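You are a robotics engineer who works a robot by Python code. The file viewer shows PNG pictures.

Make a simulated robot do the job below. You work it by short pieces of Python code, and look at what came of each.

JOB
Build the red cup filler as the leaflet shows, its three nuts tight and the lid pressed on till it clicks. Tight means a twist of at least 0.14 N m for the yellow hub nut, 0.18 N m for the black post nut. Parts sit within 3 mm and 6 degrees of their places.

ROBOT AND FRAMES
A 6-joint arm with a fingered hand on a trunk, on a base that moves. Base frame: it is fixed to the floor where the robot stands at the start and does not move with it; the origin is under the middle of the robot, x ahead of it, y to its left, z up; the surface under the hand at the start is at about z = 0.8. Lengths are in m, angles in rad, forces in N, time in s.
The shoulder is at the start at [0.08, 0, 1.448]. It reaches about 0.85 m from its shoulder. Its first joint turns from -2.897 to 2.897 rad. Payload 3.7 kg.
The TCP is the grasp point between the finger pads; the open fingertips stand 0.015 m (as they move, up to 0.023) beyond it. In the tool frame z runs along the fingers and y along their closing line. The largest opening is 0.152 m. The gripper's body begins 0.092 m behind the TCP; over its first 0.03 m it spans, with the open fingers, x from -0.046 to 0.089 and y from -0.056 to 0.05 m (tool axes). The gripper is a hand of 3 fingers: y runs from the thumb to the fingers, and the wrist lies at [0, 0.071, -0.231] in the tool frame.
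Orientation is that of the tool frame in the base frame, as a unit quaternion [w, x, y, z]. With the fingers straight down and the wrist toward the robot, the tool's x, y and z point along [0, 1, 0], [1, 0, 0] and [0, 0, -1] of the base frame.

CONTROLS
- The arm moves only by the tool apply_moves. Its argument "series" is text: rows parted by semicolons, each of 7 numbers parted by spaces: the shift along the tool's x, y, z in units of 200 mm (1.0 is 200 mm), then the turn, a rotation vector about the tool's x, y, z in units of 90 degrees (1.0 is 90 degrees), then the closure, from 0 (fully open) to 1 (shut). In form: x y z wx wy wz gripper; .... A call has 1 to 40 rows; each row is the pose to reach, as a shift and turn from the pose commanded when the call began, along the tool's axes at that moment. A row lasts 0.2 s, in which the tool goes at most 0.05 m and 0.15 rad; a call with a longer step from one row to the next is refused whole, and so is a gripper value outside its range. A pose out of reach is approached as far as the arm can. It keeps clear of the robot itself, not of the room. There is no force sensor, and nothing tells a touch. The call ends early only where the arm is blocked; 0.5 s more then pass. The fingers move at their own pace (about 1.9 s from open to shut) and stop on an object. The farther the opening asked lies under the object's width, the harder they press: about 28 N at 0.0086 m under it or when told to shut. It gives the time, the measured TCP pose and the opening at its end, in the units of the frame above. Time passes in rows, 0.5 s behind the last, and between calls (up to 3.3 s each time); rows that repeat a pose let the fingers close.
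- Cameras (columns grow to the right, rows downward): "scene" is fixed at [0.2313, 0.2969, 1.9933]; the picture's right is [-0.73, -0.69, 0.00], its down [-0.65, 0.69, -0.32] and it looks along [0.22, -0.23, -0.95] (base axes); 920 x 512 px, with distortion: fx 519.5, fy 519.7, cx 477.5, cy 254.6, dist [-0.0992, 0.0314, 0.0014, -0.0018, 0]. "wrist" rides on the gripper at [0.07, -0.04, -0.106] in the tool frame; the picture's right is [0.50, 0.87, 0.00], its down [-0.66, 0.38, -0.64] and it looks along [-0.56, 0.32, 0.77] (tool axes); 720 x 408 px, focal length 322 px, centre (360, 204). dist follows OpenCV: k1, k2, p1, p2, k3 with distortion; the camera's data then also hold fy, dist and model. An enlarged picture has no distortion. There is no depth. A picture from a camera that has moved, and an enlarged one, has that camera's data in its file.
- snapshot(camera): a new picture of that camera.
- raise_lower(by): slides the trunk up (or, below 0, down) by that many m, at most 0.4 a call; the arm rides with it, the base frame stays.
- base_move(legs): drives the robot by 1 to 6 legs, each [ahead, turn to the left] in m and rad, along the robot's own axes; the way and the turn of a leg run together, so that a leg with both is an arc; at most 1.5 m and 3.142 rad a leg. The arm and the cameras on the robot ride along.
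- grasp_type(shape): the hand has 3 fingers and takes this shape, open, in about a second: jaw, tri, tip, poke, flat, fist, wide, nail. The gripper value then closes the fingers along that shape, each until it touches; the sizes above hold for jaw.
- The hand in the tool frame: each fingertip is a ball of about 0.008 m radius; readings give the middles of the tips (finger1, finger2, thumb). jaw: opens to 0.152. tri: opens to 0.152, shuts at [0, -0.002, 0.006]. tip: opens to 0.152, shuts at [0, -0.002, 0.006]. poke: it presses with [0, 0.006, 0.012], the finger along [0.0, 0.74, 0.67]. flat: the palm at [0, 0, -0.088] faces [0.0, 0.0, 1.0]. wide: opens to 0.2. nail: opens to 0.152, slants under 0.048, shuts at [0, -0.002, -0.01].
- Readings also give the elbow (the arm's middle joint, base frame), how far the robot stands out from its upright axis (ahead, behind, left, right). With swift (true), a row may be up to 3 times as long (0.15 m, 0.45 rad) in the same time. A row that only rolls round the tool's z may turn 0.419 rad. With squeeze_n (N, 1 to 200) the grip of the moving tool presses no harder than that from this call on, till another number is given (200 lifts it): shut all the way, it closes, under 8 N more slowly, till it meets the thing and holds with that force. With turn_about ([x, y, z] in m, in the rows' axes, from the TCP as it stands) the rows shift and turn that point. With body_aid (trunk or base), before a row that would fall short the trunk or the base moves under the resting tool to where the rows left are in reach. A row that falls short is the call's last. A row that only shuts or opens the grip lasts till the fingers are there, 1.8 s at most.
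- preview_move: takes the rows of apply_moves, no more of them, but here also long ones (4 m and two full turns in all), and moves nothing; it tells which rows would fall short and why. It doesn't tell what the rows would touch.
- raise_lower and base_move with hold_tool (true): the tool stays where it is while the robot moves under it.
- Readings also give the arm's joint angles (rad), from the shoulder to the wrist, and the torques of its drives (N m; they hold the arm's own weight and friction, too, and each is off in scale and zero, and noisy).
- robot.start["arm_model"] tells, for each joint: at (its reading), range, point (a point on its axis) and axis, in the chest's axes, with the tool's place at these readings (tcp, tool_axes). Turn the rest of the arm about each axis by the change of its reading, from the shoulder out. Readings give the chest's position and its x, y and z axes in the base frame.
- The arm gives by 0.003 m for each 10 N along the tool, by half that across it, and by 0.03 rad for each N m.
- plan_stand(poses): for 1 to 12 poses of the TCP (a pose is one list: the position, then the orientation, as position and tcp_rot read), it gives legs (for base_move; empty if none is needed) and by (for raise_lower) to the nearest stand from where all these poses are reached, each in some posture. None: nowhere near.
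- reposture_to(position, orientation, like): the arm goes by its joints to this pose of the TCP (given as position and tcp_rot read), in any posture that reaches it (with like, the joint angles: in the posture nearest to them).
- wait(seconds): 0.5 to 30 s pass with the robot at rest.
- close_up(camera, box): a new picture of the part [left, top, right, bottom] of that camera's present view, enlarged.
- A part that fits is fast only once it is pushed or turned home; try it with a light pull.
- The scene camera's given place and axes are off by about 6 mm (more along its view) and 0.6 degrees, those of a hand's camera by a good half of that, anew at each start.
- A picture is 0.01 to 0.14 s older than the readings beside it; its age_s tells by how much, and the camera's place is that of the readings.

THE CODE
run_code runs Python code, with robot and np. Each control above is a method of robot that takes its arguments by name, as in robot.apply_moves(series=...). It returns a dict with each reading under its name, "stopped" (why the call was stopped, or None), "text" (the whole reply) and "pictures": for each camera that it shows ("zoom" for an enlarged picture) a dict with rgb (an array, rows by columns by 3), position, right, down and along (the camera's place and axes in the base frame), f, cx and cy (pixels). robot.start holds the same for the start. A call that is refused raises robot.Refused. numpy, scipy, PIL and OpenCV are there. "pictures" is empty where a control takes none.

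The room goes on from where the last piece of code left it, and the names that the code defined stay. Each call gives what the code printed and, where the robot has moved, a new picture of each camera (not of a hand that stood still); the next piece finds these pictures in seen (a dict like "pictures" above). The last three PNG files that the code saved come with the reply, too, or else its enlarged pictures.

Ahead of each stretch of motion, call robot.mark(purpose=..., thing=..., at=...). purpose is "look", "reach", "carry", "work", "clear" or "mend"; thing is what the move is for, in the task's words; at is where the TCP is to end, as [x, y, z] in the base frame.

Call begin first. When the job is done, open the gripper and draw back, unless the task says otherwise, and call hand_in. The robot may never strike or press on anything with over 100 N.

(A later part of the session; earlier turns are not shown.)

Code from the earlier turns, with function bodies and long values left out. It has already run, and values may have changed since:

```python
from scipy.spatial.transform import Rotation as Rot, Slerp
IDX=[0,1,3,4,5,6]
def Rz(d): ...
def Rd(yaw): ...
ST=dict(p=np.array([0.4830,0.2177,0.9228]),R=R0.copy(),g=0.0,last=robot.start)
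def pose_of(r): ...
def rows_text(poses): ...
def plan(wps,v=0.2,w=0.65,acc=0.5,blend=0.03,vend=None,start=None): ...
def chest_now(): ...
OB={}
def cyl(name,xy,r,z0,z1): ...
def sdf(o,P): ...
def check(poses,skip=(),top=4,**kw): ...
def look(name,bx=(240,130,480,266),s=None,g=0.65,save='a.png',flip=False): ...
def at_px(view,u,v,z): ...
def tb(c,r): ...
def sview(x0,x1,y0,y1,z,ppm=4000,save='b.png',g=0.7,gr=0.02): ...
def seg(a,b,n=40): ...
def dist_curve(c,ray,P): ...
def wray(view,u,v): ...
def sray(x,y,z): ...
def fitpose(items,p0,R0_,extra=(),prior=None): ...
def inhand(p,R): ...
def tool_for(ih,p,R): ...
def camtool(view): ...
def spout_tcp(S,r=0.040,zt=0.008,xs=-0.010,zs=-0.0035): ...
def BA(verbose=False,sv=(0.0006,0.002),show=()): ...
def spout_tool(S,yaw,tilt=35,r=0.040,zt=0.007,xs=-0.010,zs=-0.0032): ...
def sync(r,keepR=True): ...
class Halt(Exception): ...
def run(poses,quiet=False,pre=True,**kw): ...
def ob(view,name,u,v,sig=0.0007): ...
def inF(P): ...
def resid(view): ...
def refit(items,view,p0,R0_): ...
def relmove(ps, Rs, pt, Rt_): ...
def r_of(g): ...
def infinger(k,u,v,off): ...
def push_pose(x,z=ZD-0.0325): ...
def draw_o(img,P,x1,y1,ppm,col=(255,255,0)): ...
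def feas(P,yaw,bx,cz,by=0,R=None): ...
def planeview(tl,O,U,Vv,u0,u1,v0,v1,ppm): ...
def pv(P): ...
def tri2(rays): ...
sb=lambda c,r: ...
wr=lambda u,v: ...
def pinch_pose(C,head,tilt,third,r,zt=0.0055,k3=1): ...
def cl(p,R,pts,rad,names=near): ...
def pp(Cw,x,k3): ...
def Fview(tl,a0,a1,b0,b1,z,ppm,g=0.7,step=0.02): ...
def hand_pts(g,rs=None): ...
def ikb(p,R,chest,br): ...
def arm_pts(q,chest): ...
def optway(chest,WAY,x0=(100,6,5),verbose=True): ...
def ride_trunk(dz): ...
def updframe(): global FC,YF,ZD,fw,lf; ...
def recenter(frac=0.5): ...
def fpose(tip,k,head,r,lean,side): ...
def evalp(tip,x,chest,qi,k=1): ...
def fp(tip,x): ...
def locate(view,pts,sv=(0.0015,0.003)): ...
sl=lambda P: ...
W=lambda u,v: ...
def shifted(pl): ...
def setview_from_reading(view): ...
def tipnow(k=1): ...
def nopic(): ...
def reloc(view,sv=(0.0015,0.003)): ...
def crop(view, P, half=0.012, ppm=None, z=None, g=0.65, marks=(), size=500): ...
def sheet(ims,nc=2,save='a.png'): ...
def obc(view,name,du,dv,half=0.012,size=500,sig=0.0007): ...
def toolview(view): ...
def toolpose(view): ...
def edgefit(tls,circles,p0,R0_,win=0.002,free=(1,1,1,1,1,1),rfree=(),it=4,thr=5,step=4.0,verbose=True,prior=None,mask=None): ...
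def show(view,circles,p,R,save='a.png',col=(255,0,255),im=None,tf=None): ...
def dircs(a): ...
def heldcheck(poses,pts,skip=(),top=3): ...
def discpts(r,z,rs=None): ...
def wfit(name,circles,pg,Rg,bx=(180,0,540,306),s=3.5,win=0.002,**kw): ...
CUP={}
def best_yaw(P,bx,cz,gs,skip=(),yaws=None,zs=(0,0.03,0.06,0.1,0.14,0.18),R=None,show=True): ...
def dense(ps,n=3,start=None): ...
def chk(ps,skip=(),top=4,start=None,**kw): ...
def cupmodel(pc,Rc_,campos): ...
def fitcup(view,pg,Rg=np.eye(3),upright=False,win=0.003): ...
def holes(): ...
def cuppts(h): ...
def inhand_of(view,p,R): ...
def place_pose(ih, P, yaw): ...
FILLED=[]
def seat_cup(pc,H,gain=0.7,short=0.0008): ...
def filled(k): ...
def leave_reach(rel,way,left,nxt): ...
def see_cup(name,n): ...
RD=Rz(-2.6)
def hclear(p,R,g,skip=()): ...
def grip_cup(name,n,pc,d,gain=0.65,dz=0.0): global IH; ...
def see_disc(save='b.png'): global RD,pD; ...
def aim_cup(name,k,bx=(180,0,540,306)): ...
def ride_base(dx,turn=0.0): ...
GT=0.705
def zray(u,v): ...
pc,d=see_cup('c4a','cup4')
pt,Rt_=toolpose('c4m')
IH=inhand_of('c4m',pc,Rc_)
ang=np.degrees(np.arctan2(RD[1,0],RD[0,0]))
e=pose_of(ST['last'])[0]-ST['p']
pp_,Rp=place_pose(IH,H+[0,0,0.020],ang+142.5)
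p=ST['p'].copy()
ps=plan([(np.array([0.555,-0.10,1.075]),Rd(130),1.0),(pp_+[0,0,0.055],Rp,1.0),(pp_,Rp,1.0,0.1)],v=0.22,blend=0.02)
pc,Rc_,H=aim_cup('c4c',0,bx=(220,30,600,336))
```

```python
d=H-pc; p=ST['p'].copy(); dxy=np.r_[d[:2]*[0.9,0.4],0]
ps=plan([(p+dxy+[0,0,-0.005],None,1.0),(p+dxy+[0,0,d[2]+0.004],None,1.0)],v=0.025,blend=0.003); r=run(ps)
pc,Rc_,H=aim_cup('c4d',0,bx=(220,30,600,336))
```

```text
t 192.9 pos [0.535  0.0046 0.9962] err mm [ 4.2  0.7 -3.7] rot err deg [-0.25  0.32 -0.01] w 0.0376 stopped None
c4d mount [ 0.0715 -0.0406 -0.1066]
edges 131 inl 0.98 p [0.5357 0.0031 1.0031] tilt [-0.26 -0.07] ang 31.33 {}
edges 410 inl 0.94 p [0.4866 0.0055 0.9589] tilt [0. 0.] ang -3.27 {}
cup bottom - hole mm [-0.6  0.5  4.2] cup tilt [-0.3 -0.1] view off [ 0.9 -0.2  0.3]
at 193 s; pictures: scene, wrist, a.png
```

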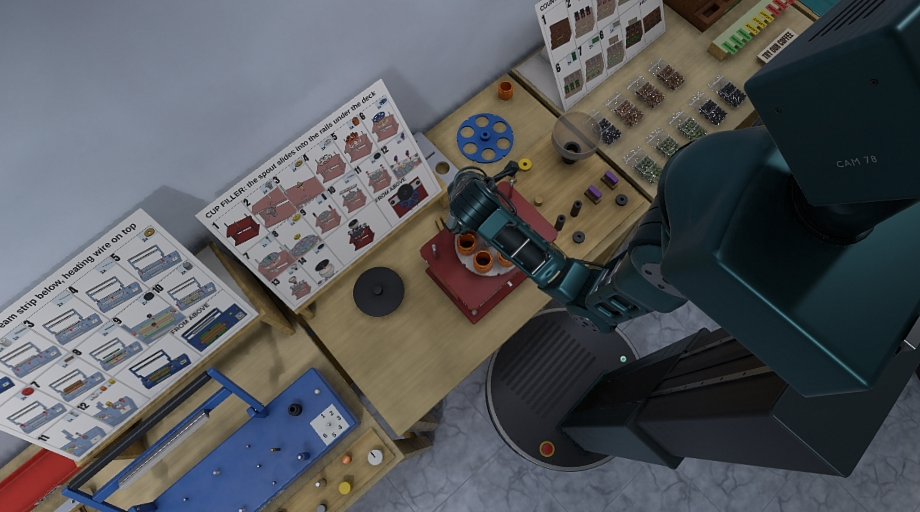

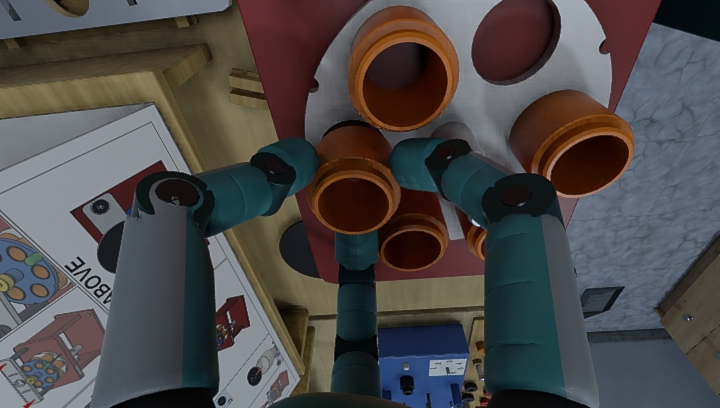

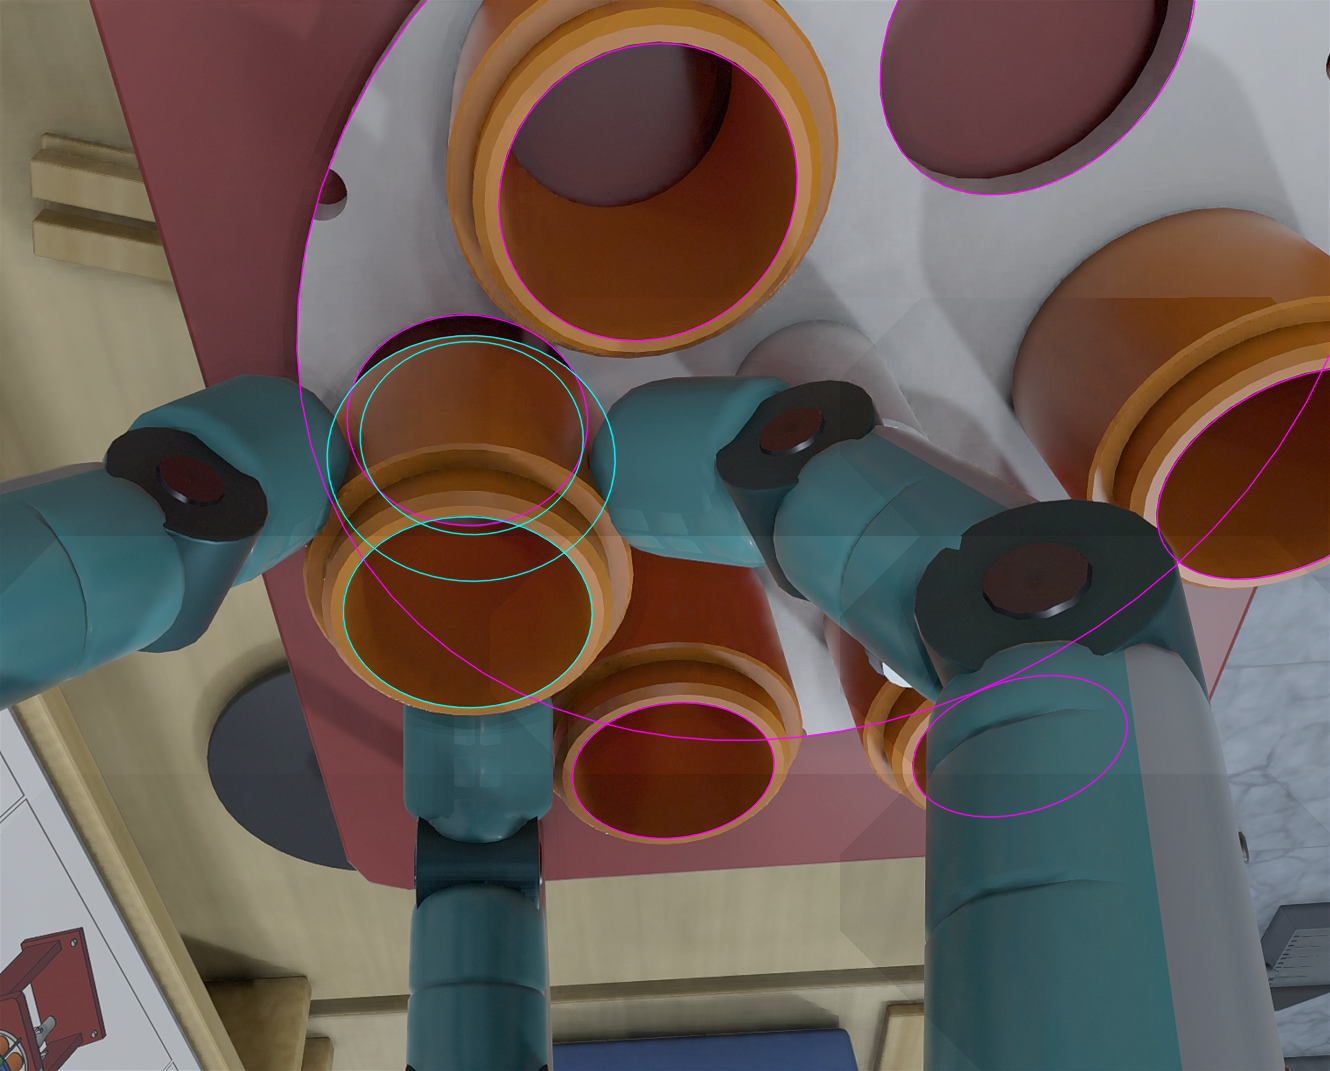

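```python
seat_cup(pc,H,gain=0.5,short=0.0015)
pc,Rc_,H=aim_cup('c4e',0,bx=(220,30,600,336))
filled(0)
def Rlean(yaw,tilt,head): return Rot.from_rotvec(np.radians(tilt)*dircs(head+90)).as_matrix()@Rd(yaw)   # the hand's top leans toward 'head'
print(Rlean(100,10,135)@[0,0,-1])
res_=[]
C5=np.r_[CUP['cup5'][:2],0.7993+0.028]
for y in (90,95,100,105,110):
    for t in (0,5,8,10):
        for h in (120,140,160,180):
            if t==0 and h!=120: continue
            R=Rlean(y,t,h); P=C5-R@[0,0,0.006]; pts,rad,nm=hand_pts(0.64); dm=[]
            for off in ([0,0,0],[0,0,0.022]):
                PP=pts@R.T+P+off; dm.append([(sdf(OB[n],PP)-rad).min() for n in ('wall','leaf2')])
            dm=np.min(dm,0); res_.append((dm.min(),y,t,h,dm))
for t in (0,5,8,10): print([(y,t_,h,(dm*1000).round(0)) for _,y,t_,h,dm in sorted([r_ for r_ in res_ if r_[2]==t],key=lambda x:-x[0])[:3]])
```

```text
t 193.8 pos [0.5342 0.0021 0.9895] err mm [ 3.1 -1.6 -1.7] rot err deg [-0.25  0.32 -0.01] w 0.0379 stopped None
3 [-0.8, 6.65, 1.31, 2.96, -0.68, 0.36, 0.15]
c4e mount [ 0.07   -0.0394 -0.1044]
edges 125 inl 0.96 p [0.535  0.0025 0.9942] tilt [-0.53 -0.5 ] ang 31.34 {}
edges 391 inl 0.89 p [0.4859 0.0071 0.9582] tilt [0. 0.] ang -4.82 {}
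cup bottom - hole mm [-0.4  0.  -4. ] cup tilt [-0.5 -0.5] view off [ 0.3  1.4 -0.4]
[-0.1228  0.1228  0.9848]
[(95, 0, 120, array([4., 7.])), (90, 0, 120, array([ 1., 15.])), (100, 0, 120, array([ 8., -0.]))]
[(100, 5, 120, array([10., 10.])), (95, 5, 180, array([9., 9.])), (95, 5, 160, array([ 9., 13.]))]
[(100, 8, 140, array([14., 13.])), (100, 8, 120, array([12., 17.])), (95, 8, 160, array([12., 16.]))]
[(100, 10, 140, array([16., 17.])), (105, 10, 120, array([17., 14.])), (95, 10, 160, array([14., 18.]))]
at 194 s; pictures: scene, wrist, a.png
```

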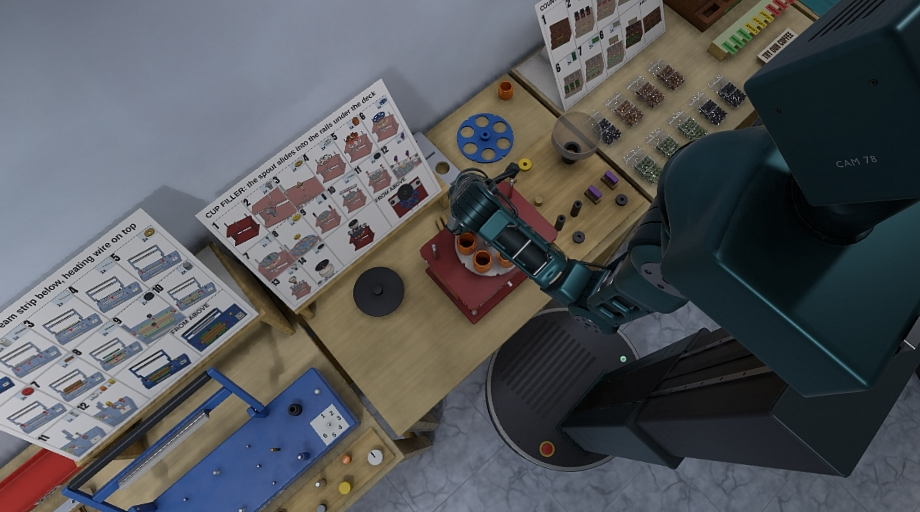

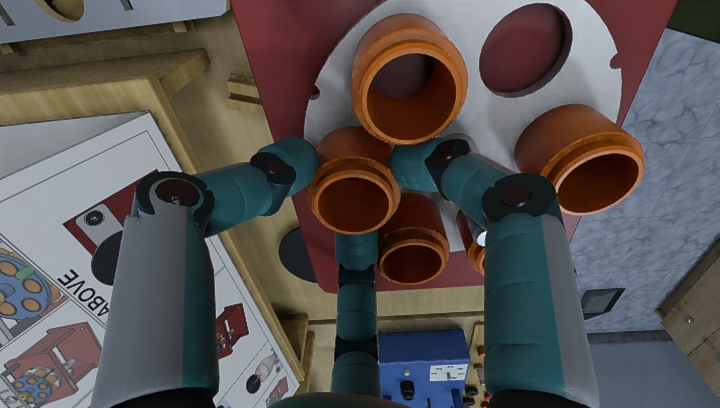

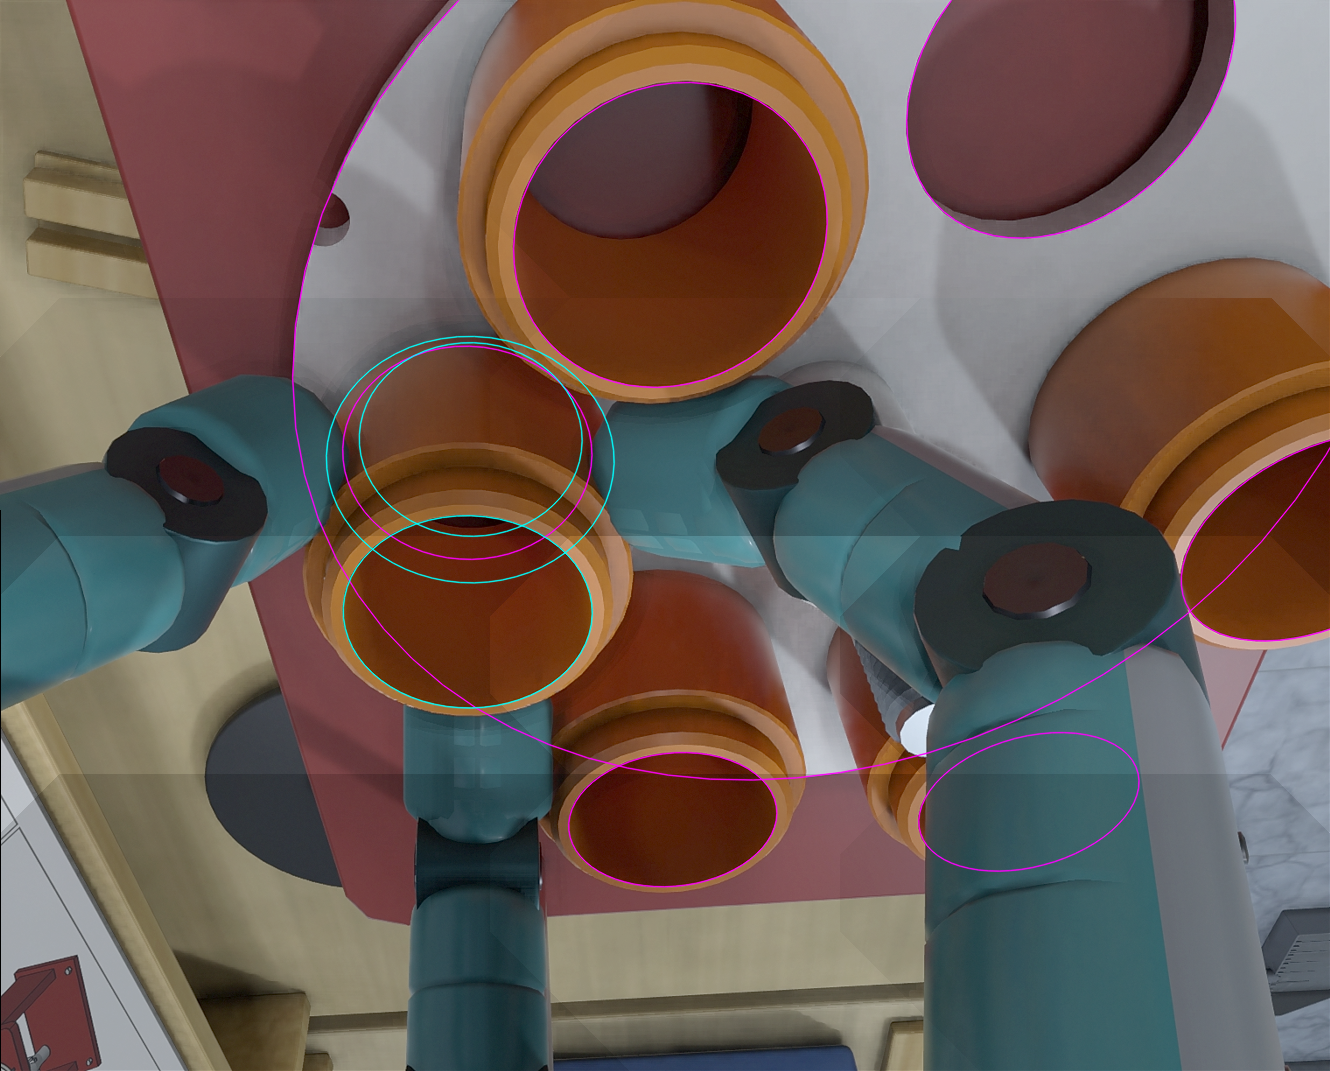

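```python
R5c=Rlean(100,7,138); G=C5-R5c@[0,0,0.006]; print(G)
for bx,cz in ((0.24,1.39),(0.25,1.39),(0.25,1.37),(0.24,1.36),(0.25,1.35)):
    ok,q=feas(G,100,bx,cz,R=R5c); print(bx,cz,ok,q[IDX].round(2))
RD=Rz(-4.8); hs=holes()
for k in FILLED: cyl('c%d'%k,hs[k][:2],0.0205,0.9586,0.9866); cyl('ct%d'%k,hs[k][:2],0.0175,0.9866,0.9926)
for y in (129,132,135,138):
    R=Rz(y-100)@R5c; P=hs[4]+[0,0,0.024]-R@[0,0,0.006]; print(y,hclear(P,R,0.735),'|',hclear(P,R,0.705),[ (bx,feas(P,y,bx,1.474,R=R)[0],feas(P+[0,0,0.075],y,bx,1.474,R=R)[0]) for bx in (0.0,0.04,0.08)])
c,Rc=chest_now(); p=ST['p'].copy(); R=ST['R']; rel=[(p,R,GT)]
dzT=1.365-c[2]; dxB=0.25-c[0]
mid=G+[-0.045,0.06,0.12]; pre=mid-[dxB,0,dzT]; print(pre)
way=plan([(np.r_[p[:2],1.02],None,GT,0.12),(np.r_[p[:2],1.06],None,GT),(np.array([0.57,-0.12,1.07]),Rd(125),0.66),(pre,Rlean(103,4,138),0.63)],v=0.25,start=rel[-1],blend=0.015)
chk(way,skip=('wdisc','c0','ct0'),top=6,start=rel[-1]); print(len(way)); print(robot.preview_move(series=rows_text(way))['text'][:100])
check([(pre+[dxB,0,0],way[-1][1],0.63)],dxy=(dxB,0))
st=(mid,way[-1][1],0.63)
way2=plan([(G+[-0.012,0.015,0.045],R5c,0.63),(G+[0,0,0.022],R5c,0.63,0.08),(G,R5c,0.63,0.06)],start=st,blend=0.01)
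chk(way2,top=7,start=st,dz=dzT,dxy=(dxB,0))
nopic()
```

```text
[ 0.7818 -0.3742  0.8333]
0.24 1.39 False [ 0.59  0.92  0.18 -0.85 -0.65 -1.73]
0.25 1.39 False [ 0.6   0.87  0.26 -0.86 -0.67 -1.75]
0.25 1.37 True [ 0.6   0.75  0.61 -0.69 -0.83 -1.98]
0.24 1.36 True [ 0.59  0.79  0.57 -0.7  -0.84 -1.97]
0.25 1.35 True [ 0.6   0.71  0.76 -0.63 -0.92 -2.07]
129 postC/f1.1 0.3 whub/f1.0 0.9 c3/f1.0 5.8 | whub/f1.0 -1.0 postC/f1.1 -0.4 c3/f1.0 5.6 [(0.0, np.True_, np.True_), (0.04, np.True_, np.True_), (0.08, np.True_, np.True_)]
132 whub/f1.0 2.0 postC/f1.1 2.5 c3/f1.0 4.2 | whub/f1.0 0.3 postC/f1.1 2.0 c3/f1.0 3.8 [(0.0, np.True_, np.True_), (0.04, np.True_, np.True_), (0.08, np.True_, np.True_)]
135 c3/f1.0 2.7 whub/f1.0 3.3 ct3/f1.0 4.3 | whub/f1.0 1.7 c3/f1.0 2.0 ct3/f1.0 4.1 [(0.0, np.True_, np.True_), (0.04, np.True_, np.True_), (0.08, np.True_, np.True_)]
138 c3/f1.0 1.2 ct3/f1.0 2.4 c5/f2.0 3.8 | c3/f1.0 0.3 ct3/f1.0 2.1 c5/f2.0 2.6 [(0.0, np.True_, np.True_), (0.04, np.True_, np.True_), (0.08, np.True_, np.True_)]
[ 0.6184 -0.3142  1.0612]
rows 36 ik err 0.0000 margin 0.22 end q [ 0.56  0.52  1.55 -0.49 -1.47 -2.44] max dq 0.05
clear: ct1 -2mm(f1.0,row 0), c1 -2mm(f1.0,row 0), whub 1mm(f0.0,row 0), postC 2mm(f0.1,row 1), c5 5mm(f0.0,row 0), ct5 6mm(f0.0,row 0)
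12
every row is in reach
fingertips at the last pose, as now bent (base frame): [[0.597, -0.308, 1.051]
rows 1 ik err 0.0000 margin 0.54 end q [ 0.56  0.52  1.55 -0.49 -1.47 -2.44] max dq 0.00
clear: wall 63mm(f1.2,row 0), leaf2 90mm(f2.2,row 0), postR 115mm(forearm,row 0), postC 150mm(forearm,row 0)
rows 24 ik err 0.0000 margin 0.55 end q [ 0.6   0.75  0.64 -0.68 -0.85 -2.  ] max dq 0.06
clear: cup5 7mm(f0.0,row 21), postR 11mm(forearm,row 0), leaf2 12mm(cam,row 23), wall 13mm(f1.2,row 21), table 16mm(f0.0,row 23), bdisc 44mm(f0.0,row 23), ct5 50mm(forearm,row 0)
at 194 s; pictures: scene, wrist, x.png
```

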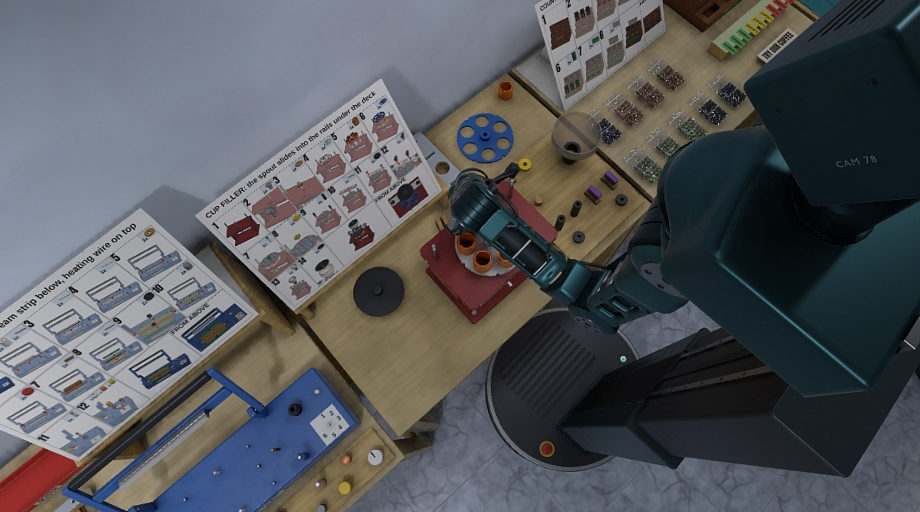

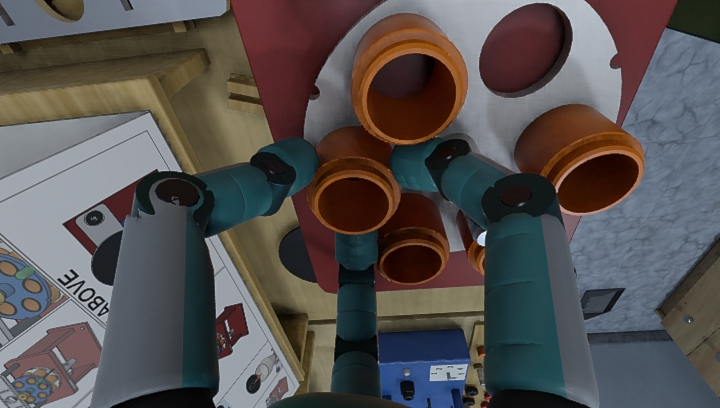

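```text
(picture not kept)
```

```python
dzT=1.372-c[2]; dxB=0.253-c[0]
mid=G+[-0.025,0.035,0.065]; pre=mid-[dxB,0,dzT]; print(pre)
way=plan([(np.r_[p[:2],1.02],None,GT,0.12),(np.r_[p[:2],1.06],None,GT),(np.array([0.575,-0.13,1.065]),Rd(125),0.66),(pre,R5c,0.63)],v=0.25,start=rel[-1],blend=0.015)
chk(way[2:],skip=('wdisc','c0','ct0'),top=6,start=way[1]); print(len(way)); print(robot.preview_move(series=rows_text(way))['text'][:100])
check([(pre+[dxB,0,0],way[-1][1],0.63)],dxy=(dxB,0))
st=(mid,way[-1][1],0.63)
way2=plan([(G+[-0.008,0.011,0.04],R5c,0.63),(G+[0,0,0.022],R5c,0.63,0.08),(G,R5c,0.63,0.06)],start=st,blend=0.01)
chk(way2,top=7,start=st,dz=dzT,dxy=(dxB,0))
nopic()
```

```text
[ 0.6354 -0.3392  0.9992]
rows 30 ik err 0.0000 margin 0.21 end q [ 0.58  0.53  1.27 -0.55 -1.21 -2.25] max dq 0.06
clear: postC 16mm(f0.0,row 0), postR 24mm(f0.0,row 8), ct5 35mm(f0.0,row 0), ct1 35mm(f1.0,row 0), c5 40mm(f0.0,row 0), c1 40mm(f1.0,row 0)
12
every row is in reach
fingertips at the last pose, as now bent (base frame): [[0.614, -0.332, 0.988]
rows 1 ik err 0.0000 margin 0.75 end q [ 0.58  0.53  1.27 -0.55 -1.21 -2.25] max dq 0.00
clear: wall 41mm(f1.2,row 0), leaf2 48mm(f2.2,row 0), postR 117mm(forearm,row 0), hopper 131mm(f0.1,row 0)
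rows 18 ik err 0.0000 margin 0.58 end q [ 0.61  0.75  0.61 -0.69 -0.83 -1.98] max dq 0.06
clear: cup5 7mm(f0.0,row 15), leaf2 12mm(cam,row 17), wall 13mm(f1.2,row 15), table 16mm(f0.0,row 17), postR 19mm(forearm,row 0), bdisc 44mm(f0.0,row 17), ct5 62mm(forearm,row 0)
at 194 s; pictures: scene, wrist, x.png
```

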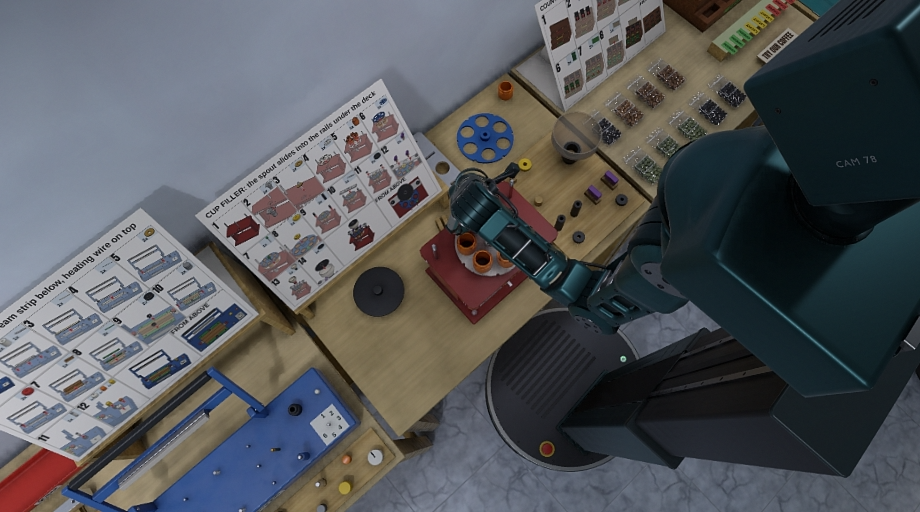

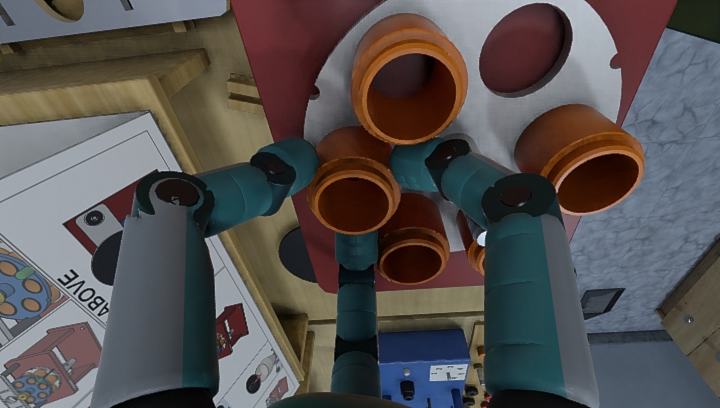

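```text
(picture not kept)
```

```python
robot.mark(purpose='clear',thing='orange cup 5',at=[float(v) for v in p+[0,0,0.07]])
run(rel)
robot.mark(purpose='reach',thing='orange cup 6',at=[float(v) for v in G])
run(way); see_disc()
ride_base(dxB); ride_trunk(dzT)
look('c5o',(0,0,720,408),s=2,save='a.png')
pc,_=fitcup('c5o',np.r_[CUP['cup5'][:2],0.7993],upright=True,win=0.005); print(pc-CUP['cup5'], toolpose('c5o')[0]-ST['p'])
```

```text
t 194.8 pos [0.5354 0.0026 0.9877] err mm [ 4.3 -1.1 -3.5] rot err deg [-0.25  0.32 -0.01] w 0.0423 stopped None
t 197.8 pos [ 0.6385 -0.3401  0.9977] err mm [ 3.1 -0.9 -1.5] rot err deg [ 0.05  0.52 -0.37] w 0.0554 stopped None
edges 450 inl 0.88 p [0.4855 0.0056 0.9586] tilt [0. 0.] ang -4.79 {}
 cup 1 [-0.5 -0.2] 14.86 1.0
 cup 3 [0.2 0.2] 14.88 1.0
 cup 5 [-0.2  0.4] 14.87 1.0
 cup 2 [-0.2  0.7] 14.88 1.0
 cup 0 [-0.3  0.1] 14.87 1.0
t 199.2 pos [ 0.756  -0.339   0.9989] err mm [ 0.6  0.3 -2.1] rot err deg [ 0.06  0.51 -0.29] w 0.0554 stopped None
chest [0.2495 0.0007 1.4729] [0.2547, 0.004, 0.006]
t 200.9 pos [ 0.7599 -0.3388  0.8969] err mm [ 5.7 -0.1 -2.7] rot err deg [ 0.05  0.73 -0.41] w 0.0554 stopped None
chest [0.2526 0.0007 1.3718]
c5o mount [ 0.07   -0.0404 -0.1056]
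edges 71 inl 1.00 p [ 0.7829 -0.3747  0.7999] tilt [0. 0.] ang 0.00 {}
[ 0.0006 -0.0001 -0.0389] [ 0.0063 -0.0001 -0.0022]
at 201 s; pictures: scene, wrist, b.png, a.png
```

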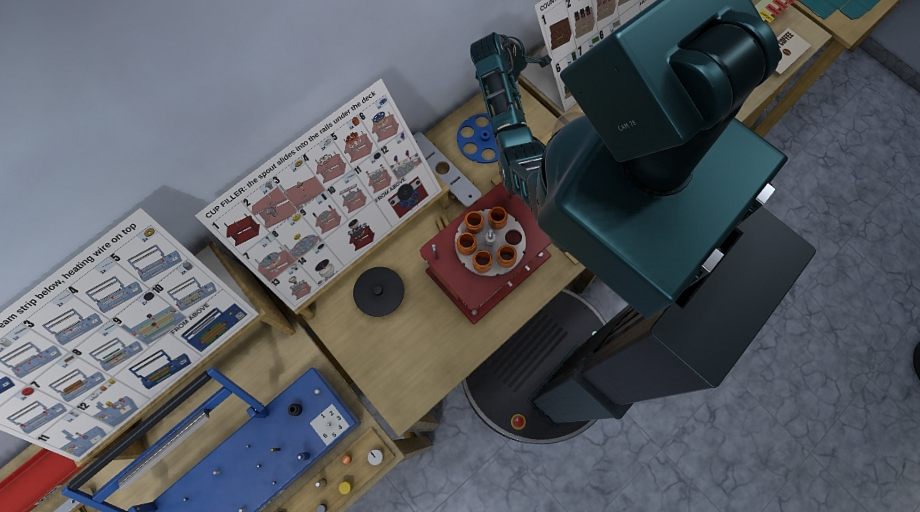

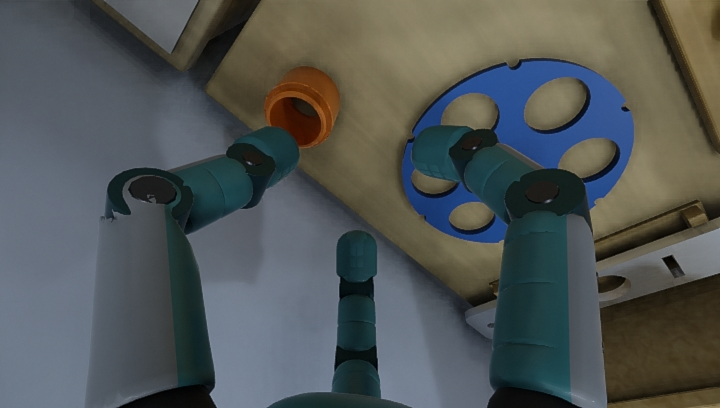

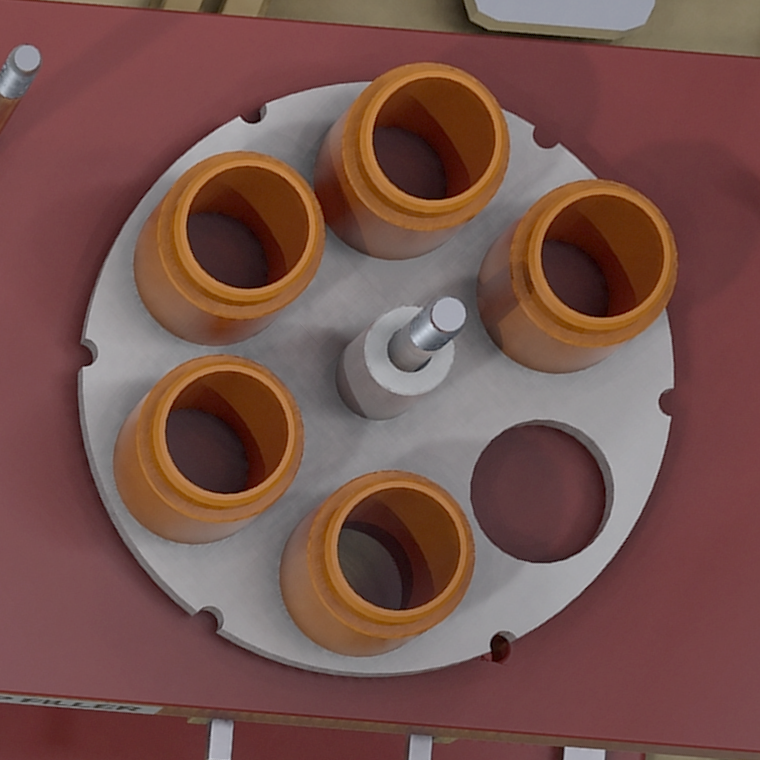

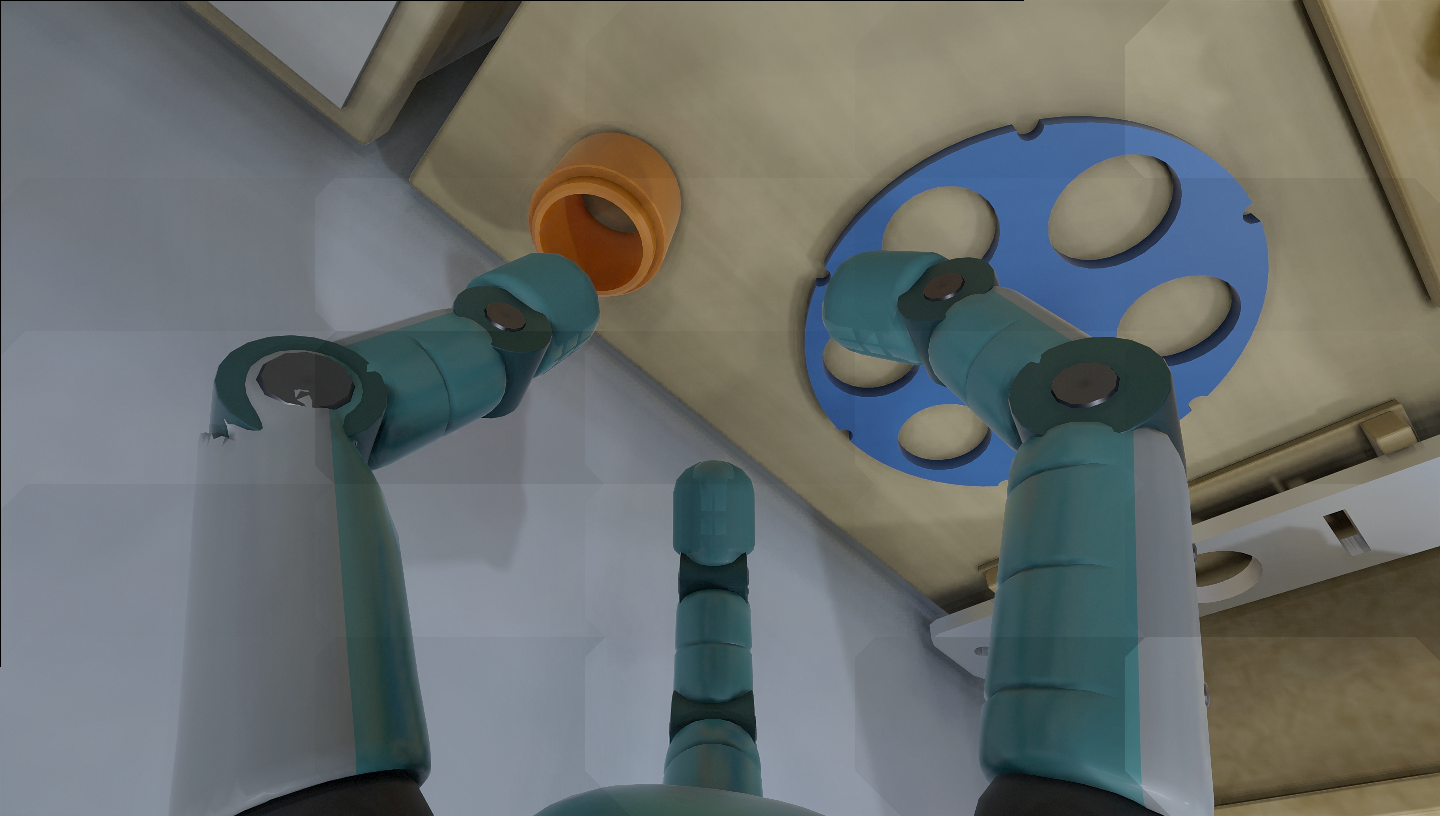

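```python
ST['p']=ST['p']+[0.0057,0,-0.0025]
way2=plan([(G+[-0.008,0.011,0.04],R5c,0.63),(G+[0,0,0.022],R5c,0.63,0.08),(G,R5c,0.63,0.06)],blend=0.01)
chk(way2,top=5); run(way2)
pc,d=see_cup('c5a','cup5')
```

```text
rows 18 ik err 0.0000 margin 0.58 end q [ 0.61  0.75  0.61 -0.69 -0.83 -1.98] max dq 0.06
clear: cup5 7mm(f0.0,row 15), leaf2 12mm(cam,row 17), wall 13mm(f1.2,row 15), table 16mm(f0.0,row 17), postR 20mm(forearm,row 0)
t 202.5 pos [ 0.7801 -0.3737  0.832 ] err mm [-1.7  0.5 -1.3] rot err deg [-0.18  0.5  -0.38] w 0.0554 stopped None
c5a mount [ 0.0707 -0.0405 -0.1057]
edges 90 inl 1.00 p [ 0.7823 -0.3735  0.7996] tilt [0. 0.] ang 0.00 {}
cup-tips mm [  1.9   0.5 -27.1]
at 203 s; pictures: scene, wrist, a.png
```

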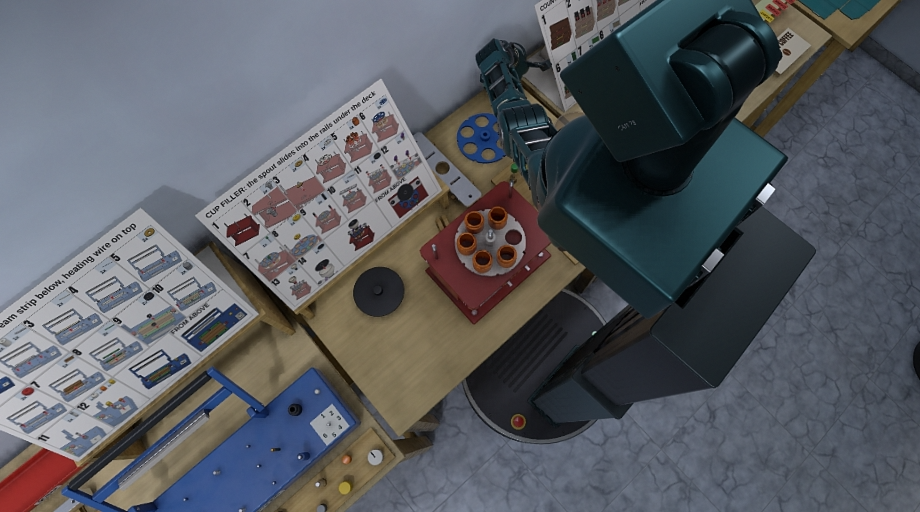

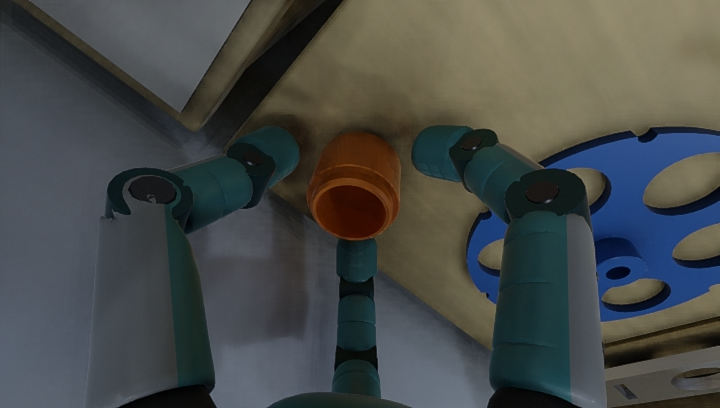

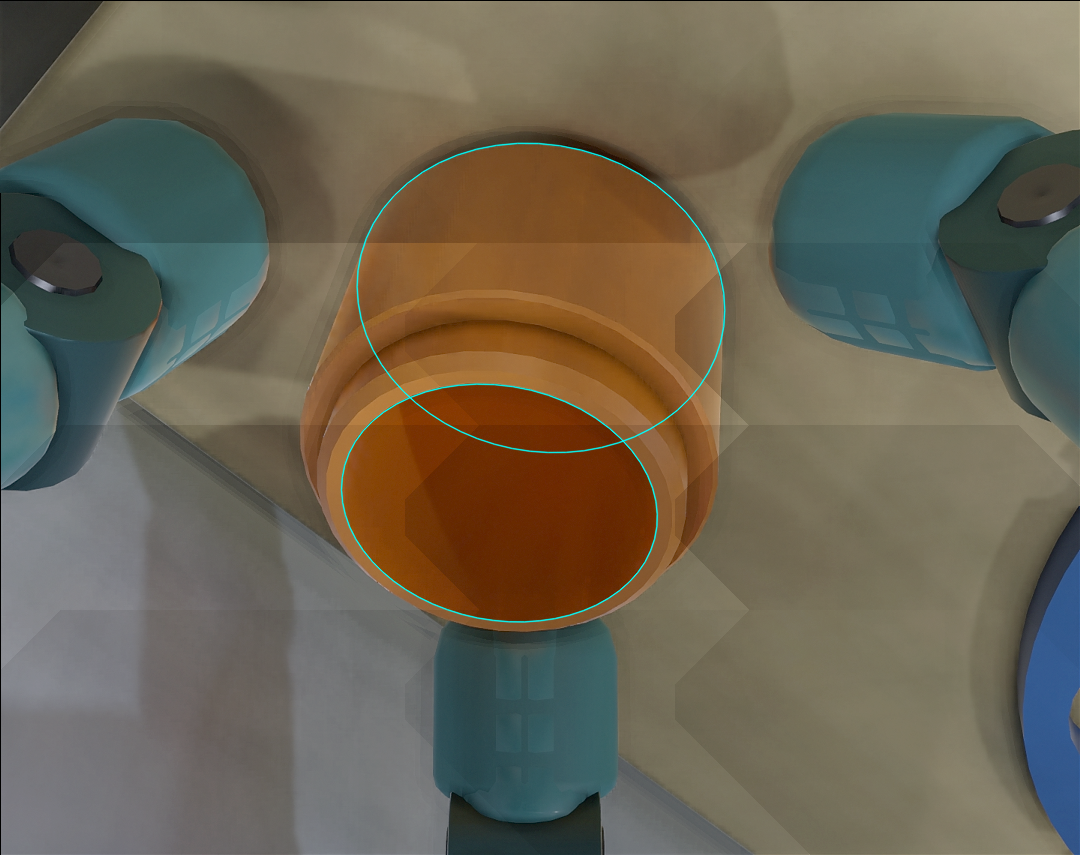

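```python
grip_cup('c5b','cup5',pc,d,dz=0.0)
p=ST['p'].copy()
ps=plan([(p+[-0.004,0.006,0.025],None,1.0,0.12),(p+[-0.022,0.035,0.07],None,1.0,0.15),(p+[-0.035,0.07,0.12],Rz(6)@ST['R'],1.0)],v=0.2,blend=0.015)
chk([(a,b,0.735) for a,b,_ in ps],skip=('table','tray'),top=4,start=(p,ST['R'],0.735)); heldcheck(ps,cuppts(IH[0][2]),skip=('table',),top=3)
```

```text
t 204.0 pos [ 0.7814 -0.3748  0.83  ] err mm [-1.7 -1.  -3.3] rot err deg [-0.07  0.51 -0.37] w 0.0368 stopped None
[[0.0215, 0.0121, 0.0058], [-0.0228, 0.0129, 0.006], [-0.0005, -0.0262, 0.0057]]
c5b mount [ 0.0713 -0.0407 -0.1064]
edges 131 inl 1.00 p [ 0.7819 -0.3752  0.8399] tilt [-0.88  0.76] ang 0.01 {}
in hand [ 0.4  2.  31.4] [-3.1 -4.6]
rows 21 ik err 0.0000 margin 0.56 end q [ 0.54  0.47  1.6  -0.47 -1.41 -2.44] max dq 0.07
clear: postR 10mm(forearm,row 20), leaf2 14mm(cam,row 0), wall 15mm(f1.2,row 0), ct5 43mm(forearm,row 20)
held: wall 41mm(row 0), bdisc 50mm(row 1), bhub 93mm(row 3)
at 204 s; pictures: scene, wrist, a.png
```

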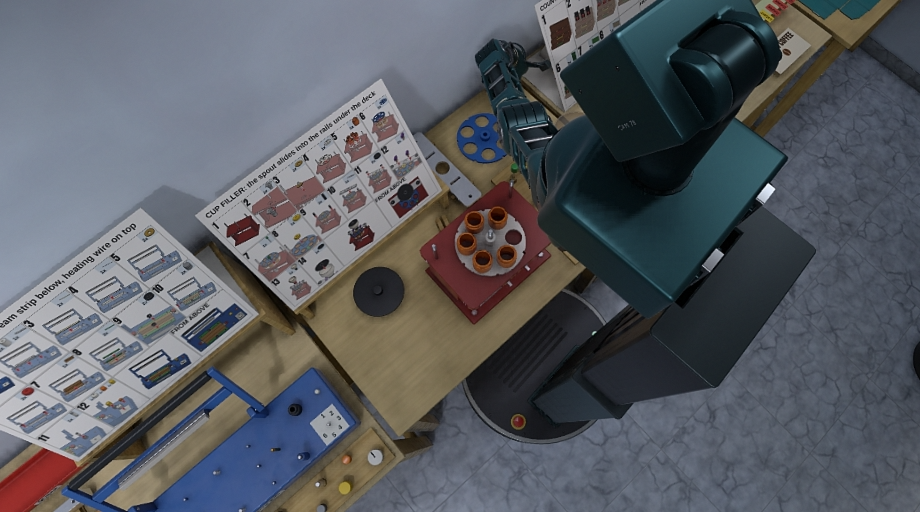

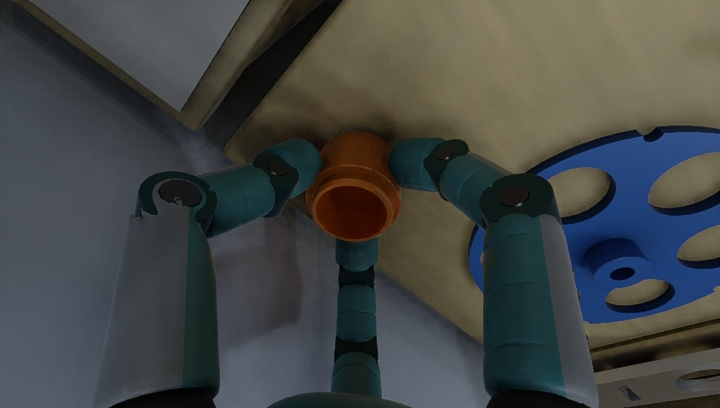

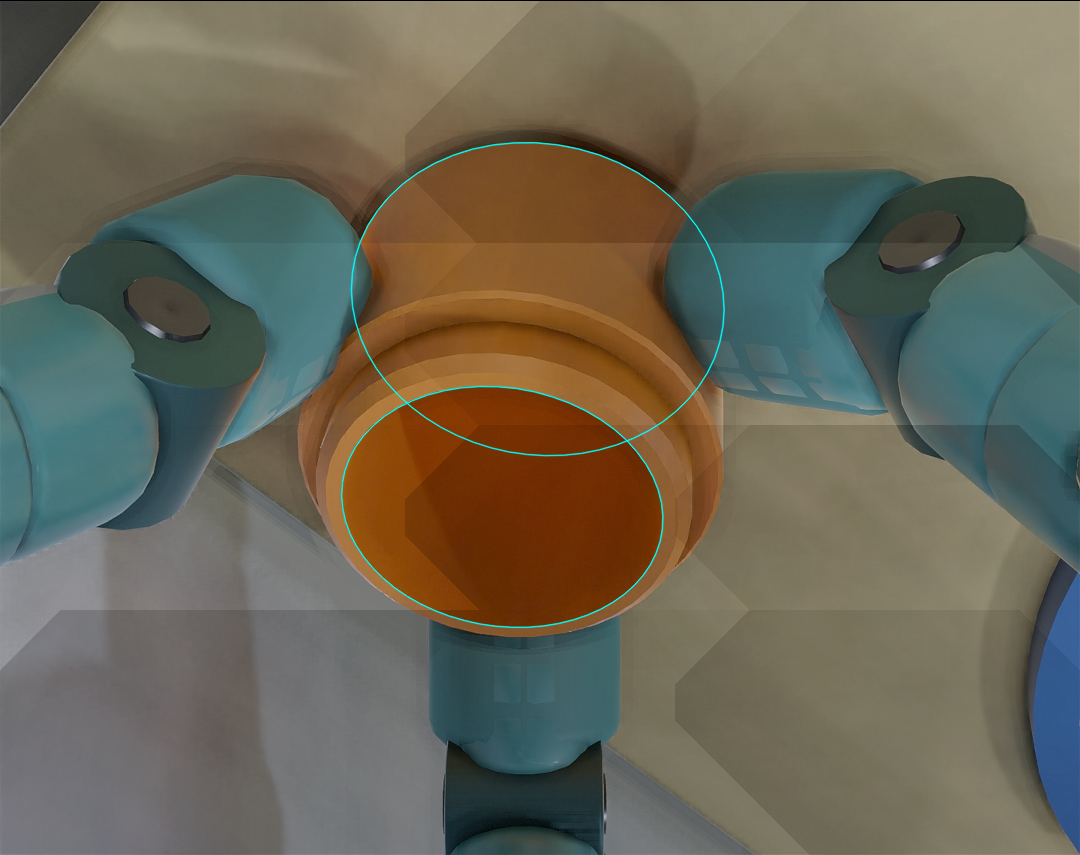

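```python
ps=plan([(p+[-0.004,0.006,0.025],None,1.0,0.12),(p+[-0.022,0.035,0.072],None,1.0,0.15)],v=0.2,blend=0.012)
chk([(a,b,0.735) for a,b,_ in ps],skip=('table','tray'),top=4,start=(p,ST['R'],0.735))
H=holes()[4]
robot.mark(purpose='carry',thing='orange cup 6',at=[float(v) for v in H+[0,0,0.026]])
run(ps); ride_trunk(0.10); ride_base(-0.195)
look('c5m',(240,100,480,290),s=4.5,save='a.png'); pt,Rt_=toolpose('c5m'); pc,Rc_=fitcup('c5m',pt+Rt_@IH[0],Rt_@IH[1]); IH=inhand_of('c5m',pc,Rc_); print('in hand',(IH[0]*1000).round(1),np.degrees(IH[1][:2,2]).round(1))
see_disc(None); ang=np.degrees(np.arctan2(RD[1,0],RD[0,0])); H=holes()[4]
e=pose_of(ST['last'])[0]-ST['p']; print(e,pt-ST['p'])
for y in (131,133,135,137):
    pp_,Rp=place_pose(IH,H+[0,0,-0.004],y); print(y,hclear(pp_,Rp,0.735),'|',hclear(pp_,Rp,0.71))
```

```text
rows 15 ik err 0.0000 margin 0.64 end q [ 0.57  0.54  1.29 -0.54 -1.23 -2.26] max dq 0.07
clear: leaf2 14mm(cam,row 0), wall 15mm(f1.2,row 0), postR 18mm(forearm,row 14), bdisc 49mm(f0.0,row 0)
t 205.4 pos [ 0.7623 -0.3395  0.9043] err mm [ 1.2 -0.7 -1. ] rot err deg [-0.18  0.5  -0.38] w 0.0368 stopped None
t 207.1 pos [ 0.7624 -0.3409  1.0035] err mm [ 1.3 -2.1 -3. ] rot err deg [ 0.05  0.52 -0.37] w 0.0368 stopped None
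chest [0.2548 0.0009 1.4727]
t 209.2 pos [ 0.5644 -0.3382  1.0058] err mm [ 1.2  0.  -2. ] rot err deg [-0.09  0.76 -0.31] w 0.037 stopped None
chest [ 0.0543 -0.0009  1.4729] [0.0576, 0.0019, 0.01]
c5m mount [ 0.0719 -0.0397 -0.1046]
edges 131 inl 1.00 p [ 0.5648 -0.3381  1.0138] tilt [-0.96  0.8 ] ang 0.23 {}
in hand [ 0.2  1.8 31.5] [-3.  -4.5]
edges 540 inl 1.00 p [0.4855 0.0057 0.9586] tilt [0. 0.] ang -4.79 {}
 cup 1 [-0.5 -0.2] 14.85 1.0
 cup 3 [0.2 0.2] 14.87 1.0
 cup 5 [-0.2  0.4] 14.87 1.0
 cup 2 [-0.2  0.7] 14.88 1.0
 cup 0 [-0.3  0.1] 14.87 1.0
[ 0.0013 -0.001  -0.0025] [ 0.0003 -0.0006 -0.003 ]
131 whub/f1.0 1.4 postC/f1.1 2.3 c3/f1.0 3.7 | whub/f1.0 -0.4 postC/f1.1 1.7 c3/f1.0 3.6
133 whub/f1.0 2.3 c3/f1.0 2.6 postC/f1.1 3.8 | whub/f1.0 0.6 c3/f1.0 2.4 postC/f1.1 3.2
135 c3/f1.0 1.4 whub/f1.0 3.2 ct3/f1.0 3.3 | c3/f1.0 1.1 whub/f1.0 1.7 ct3/f1.0 3.4
137 c3/f1.0 0.3 ct3/f1.0 2.0 whub/f1.0 4.2 | c3/f1.0 -0.1 ct3/f1.0 2.0 whub/f1.0 2.8
at 209 s; pictures: scene, wrist, a.png
```

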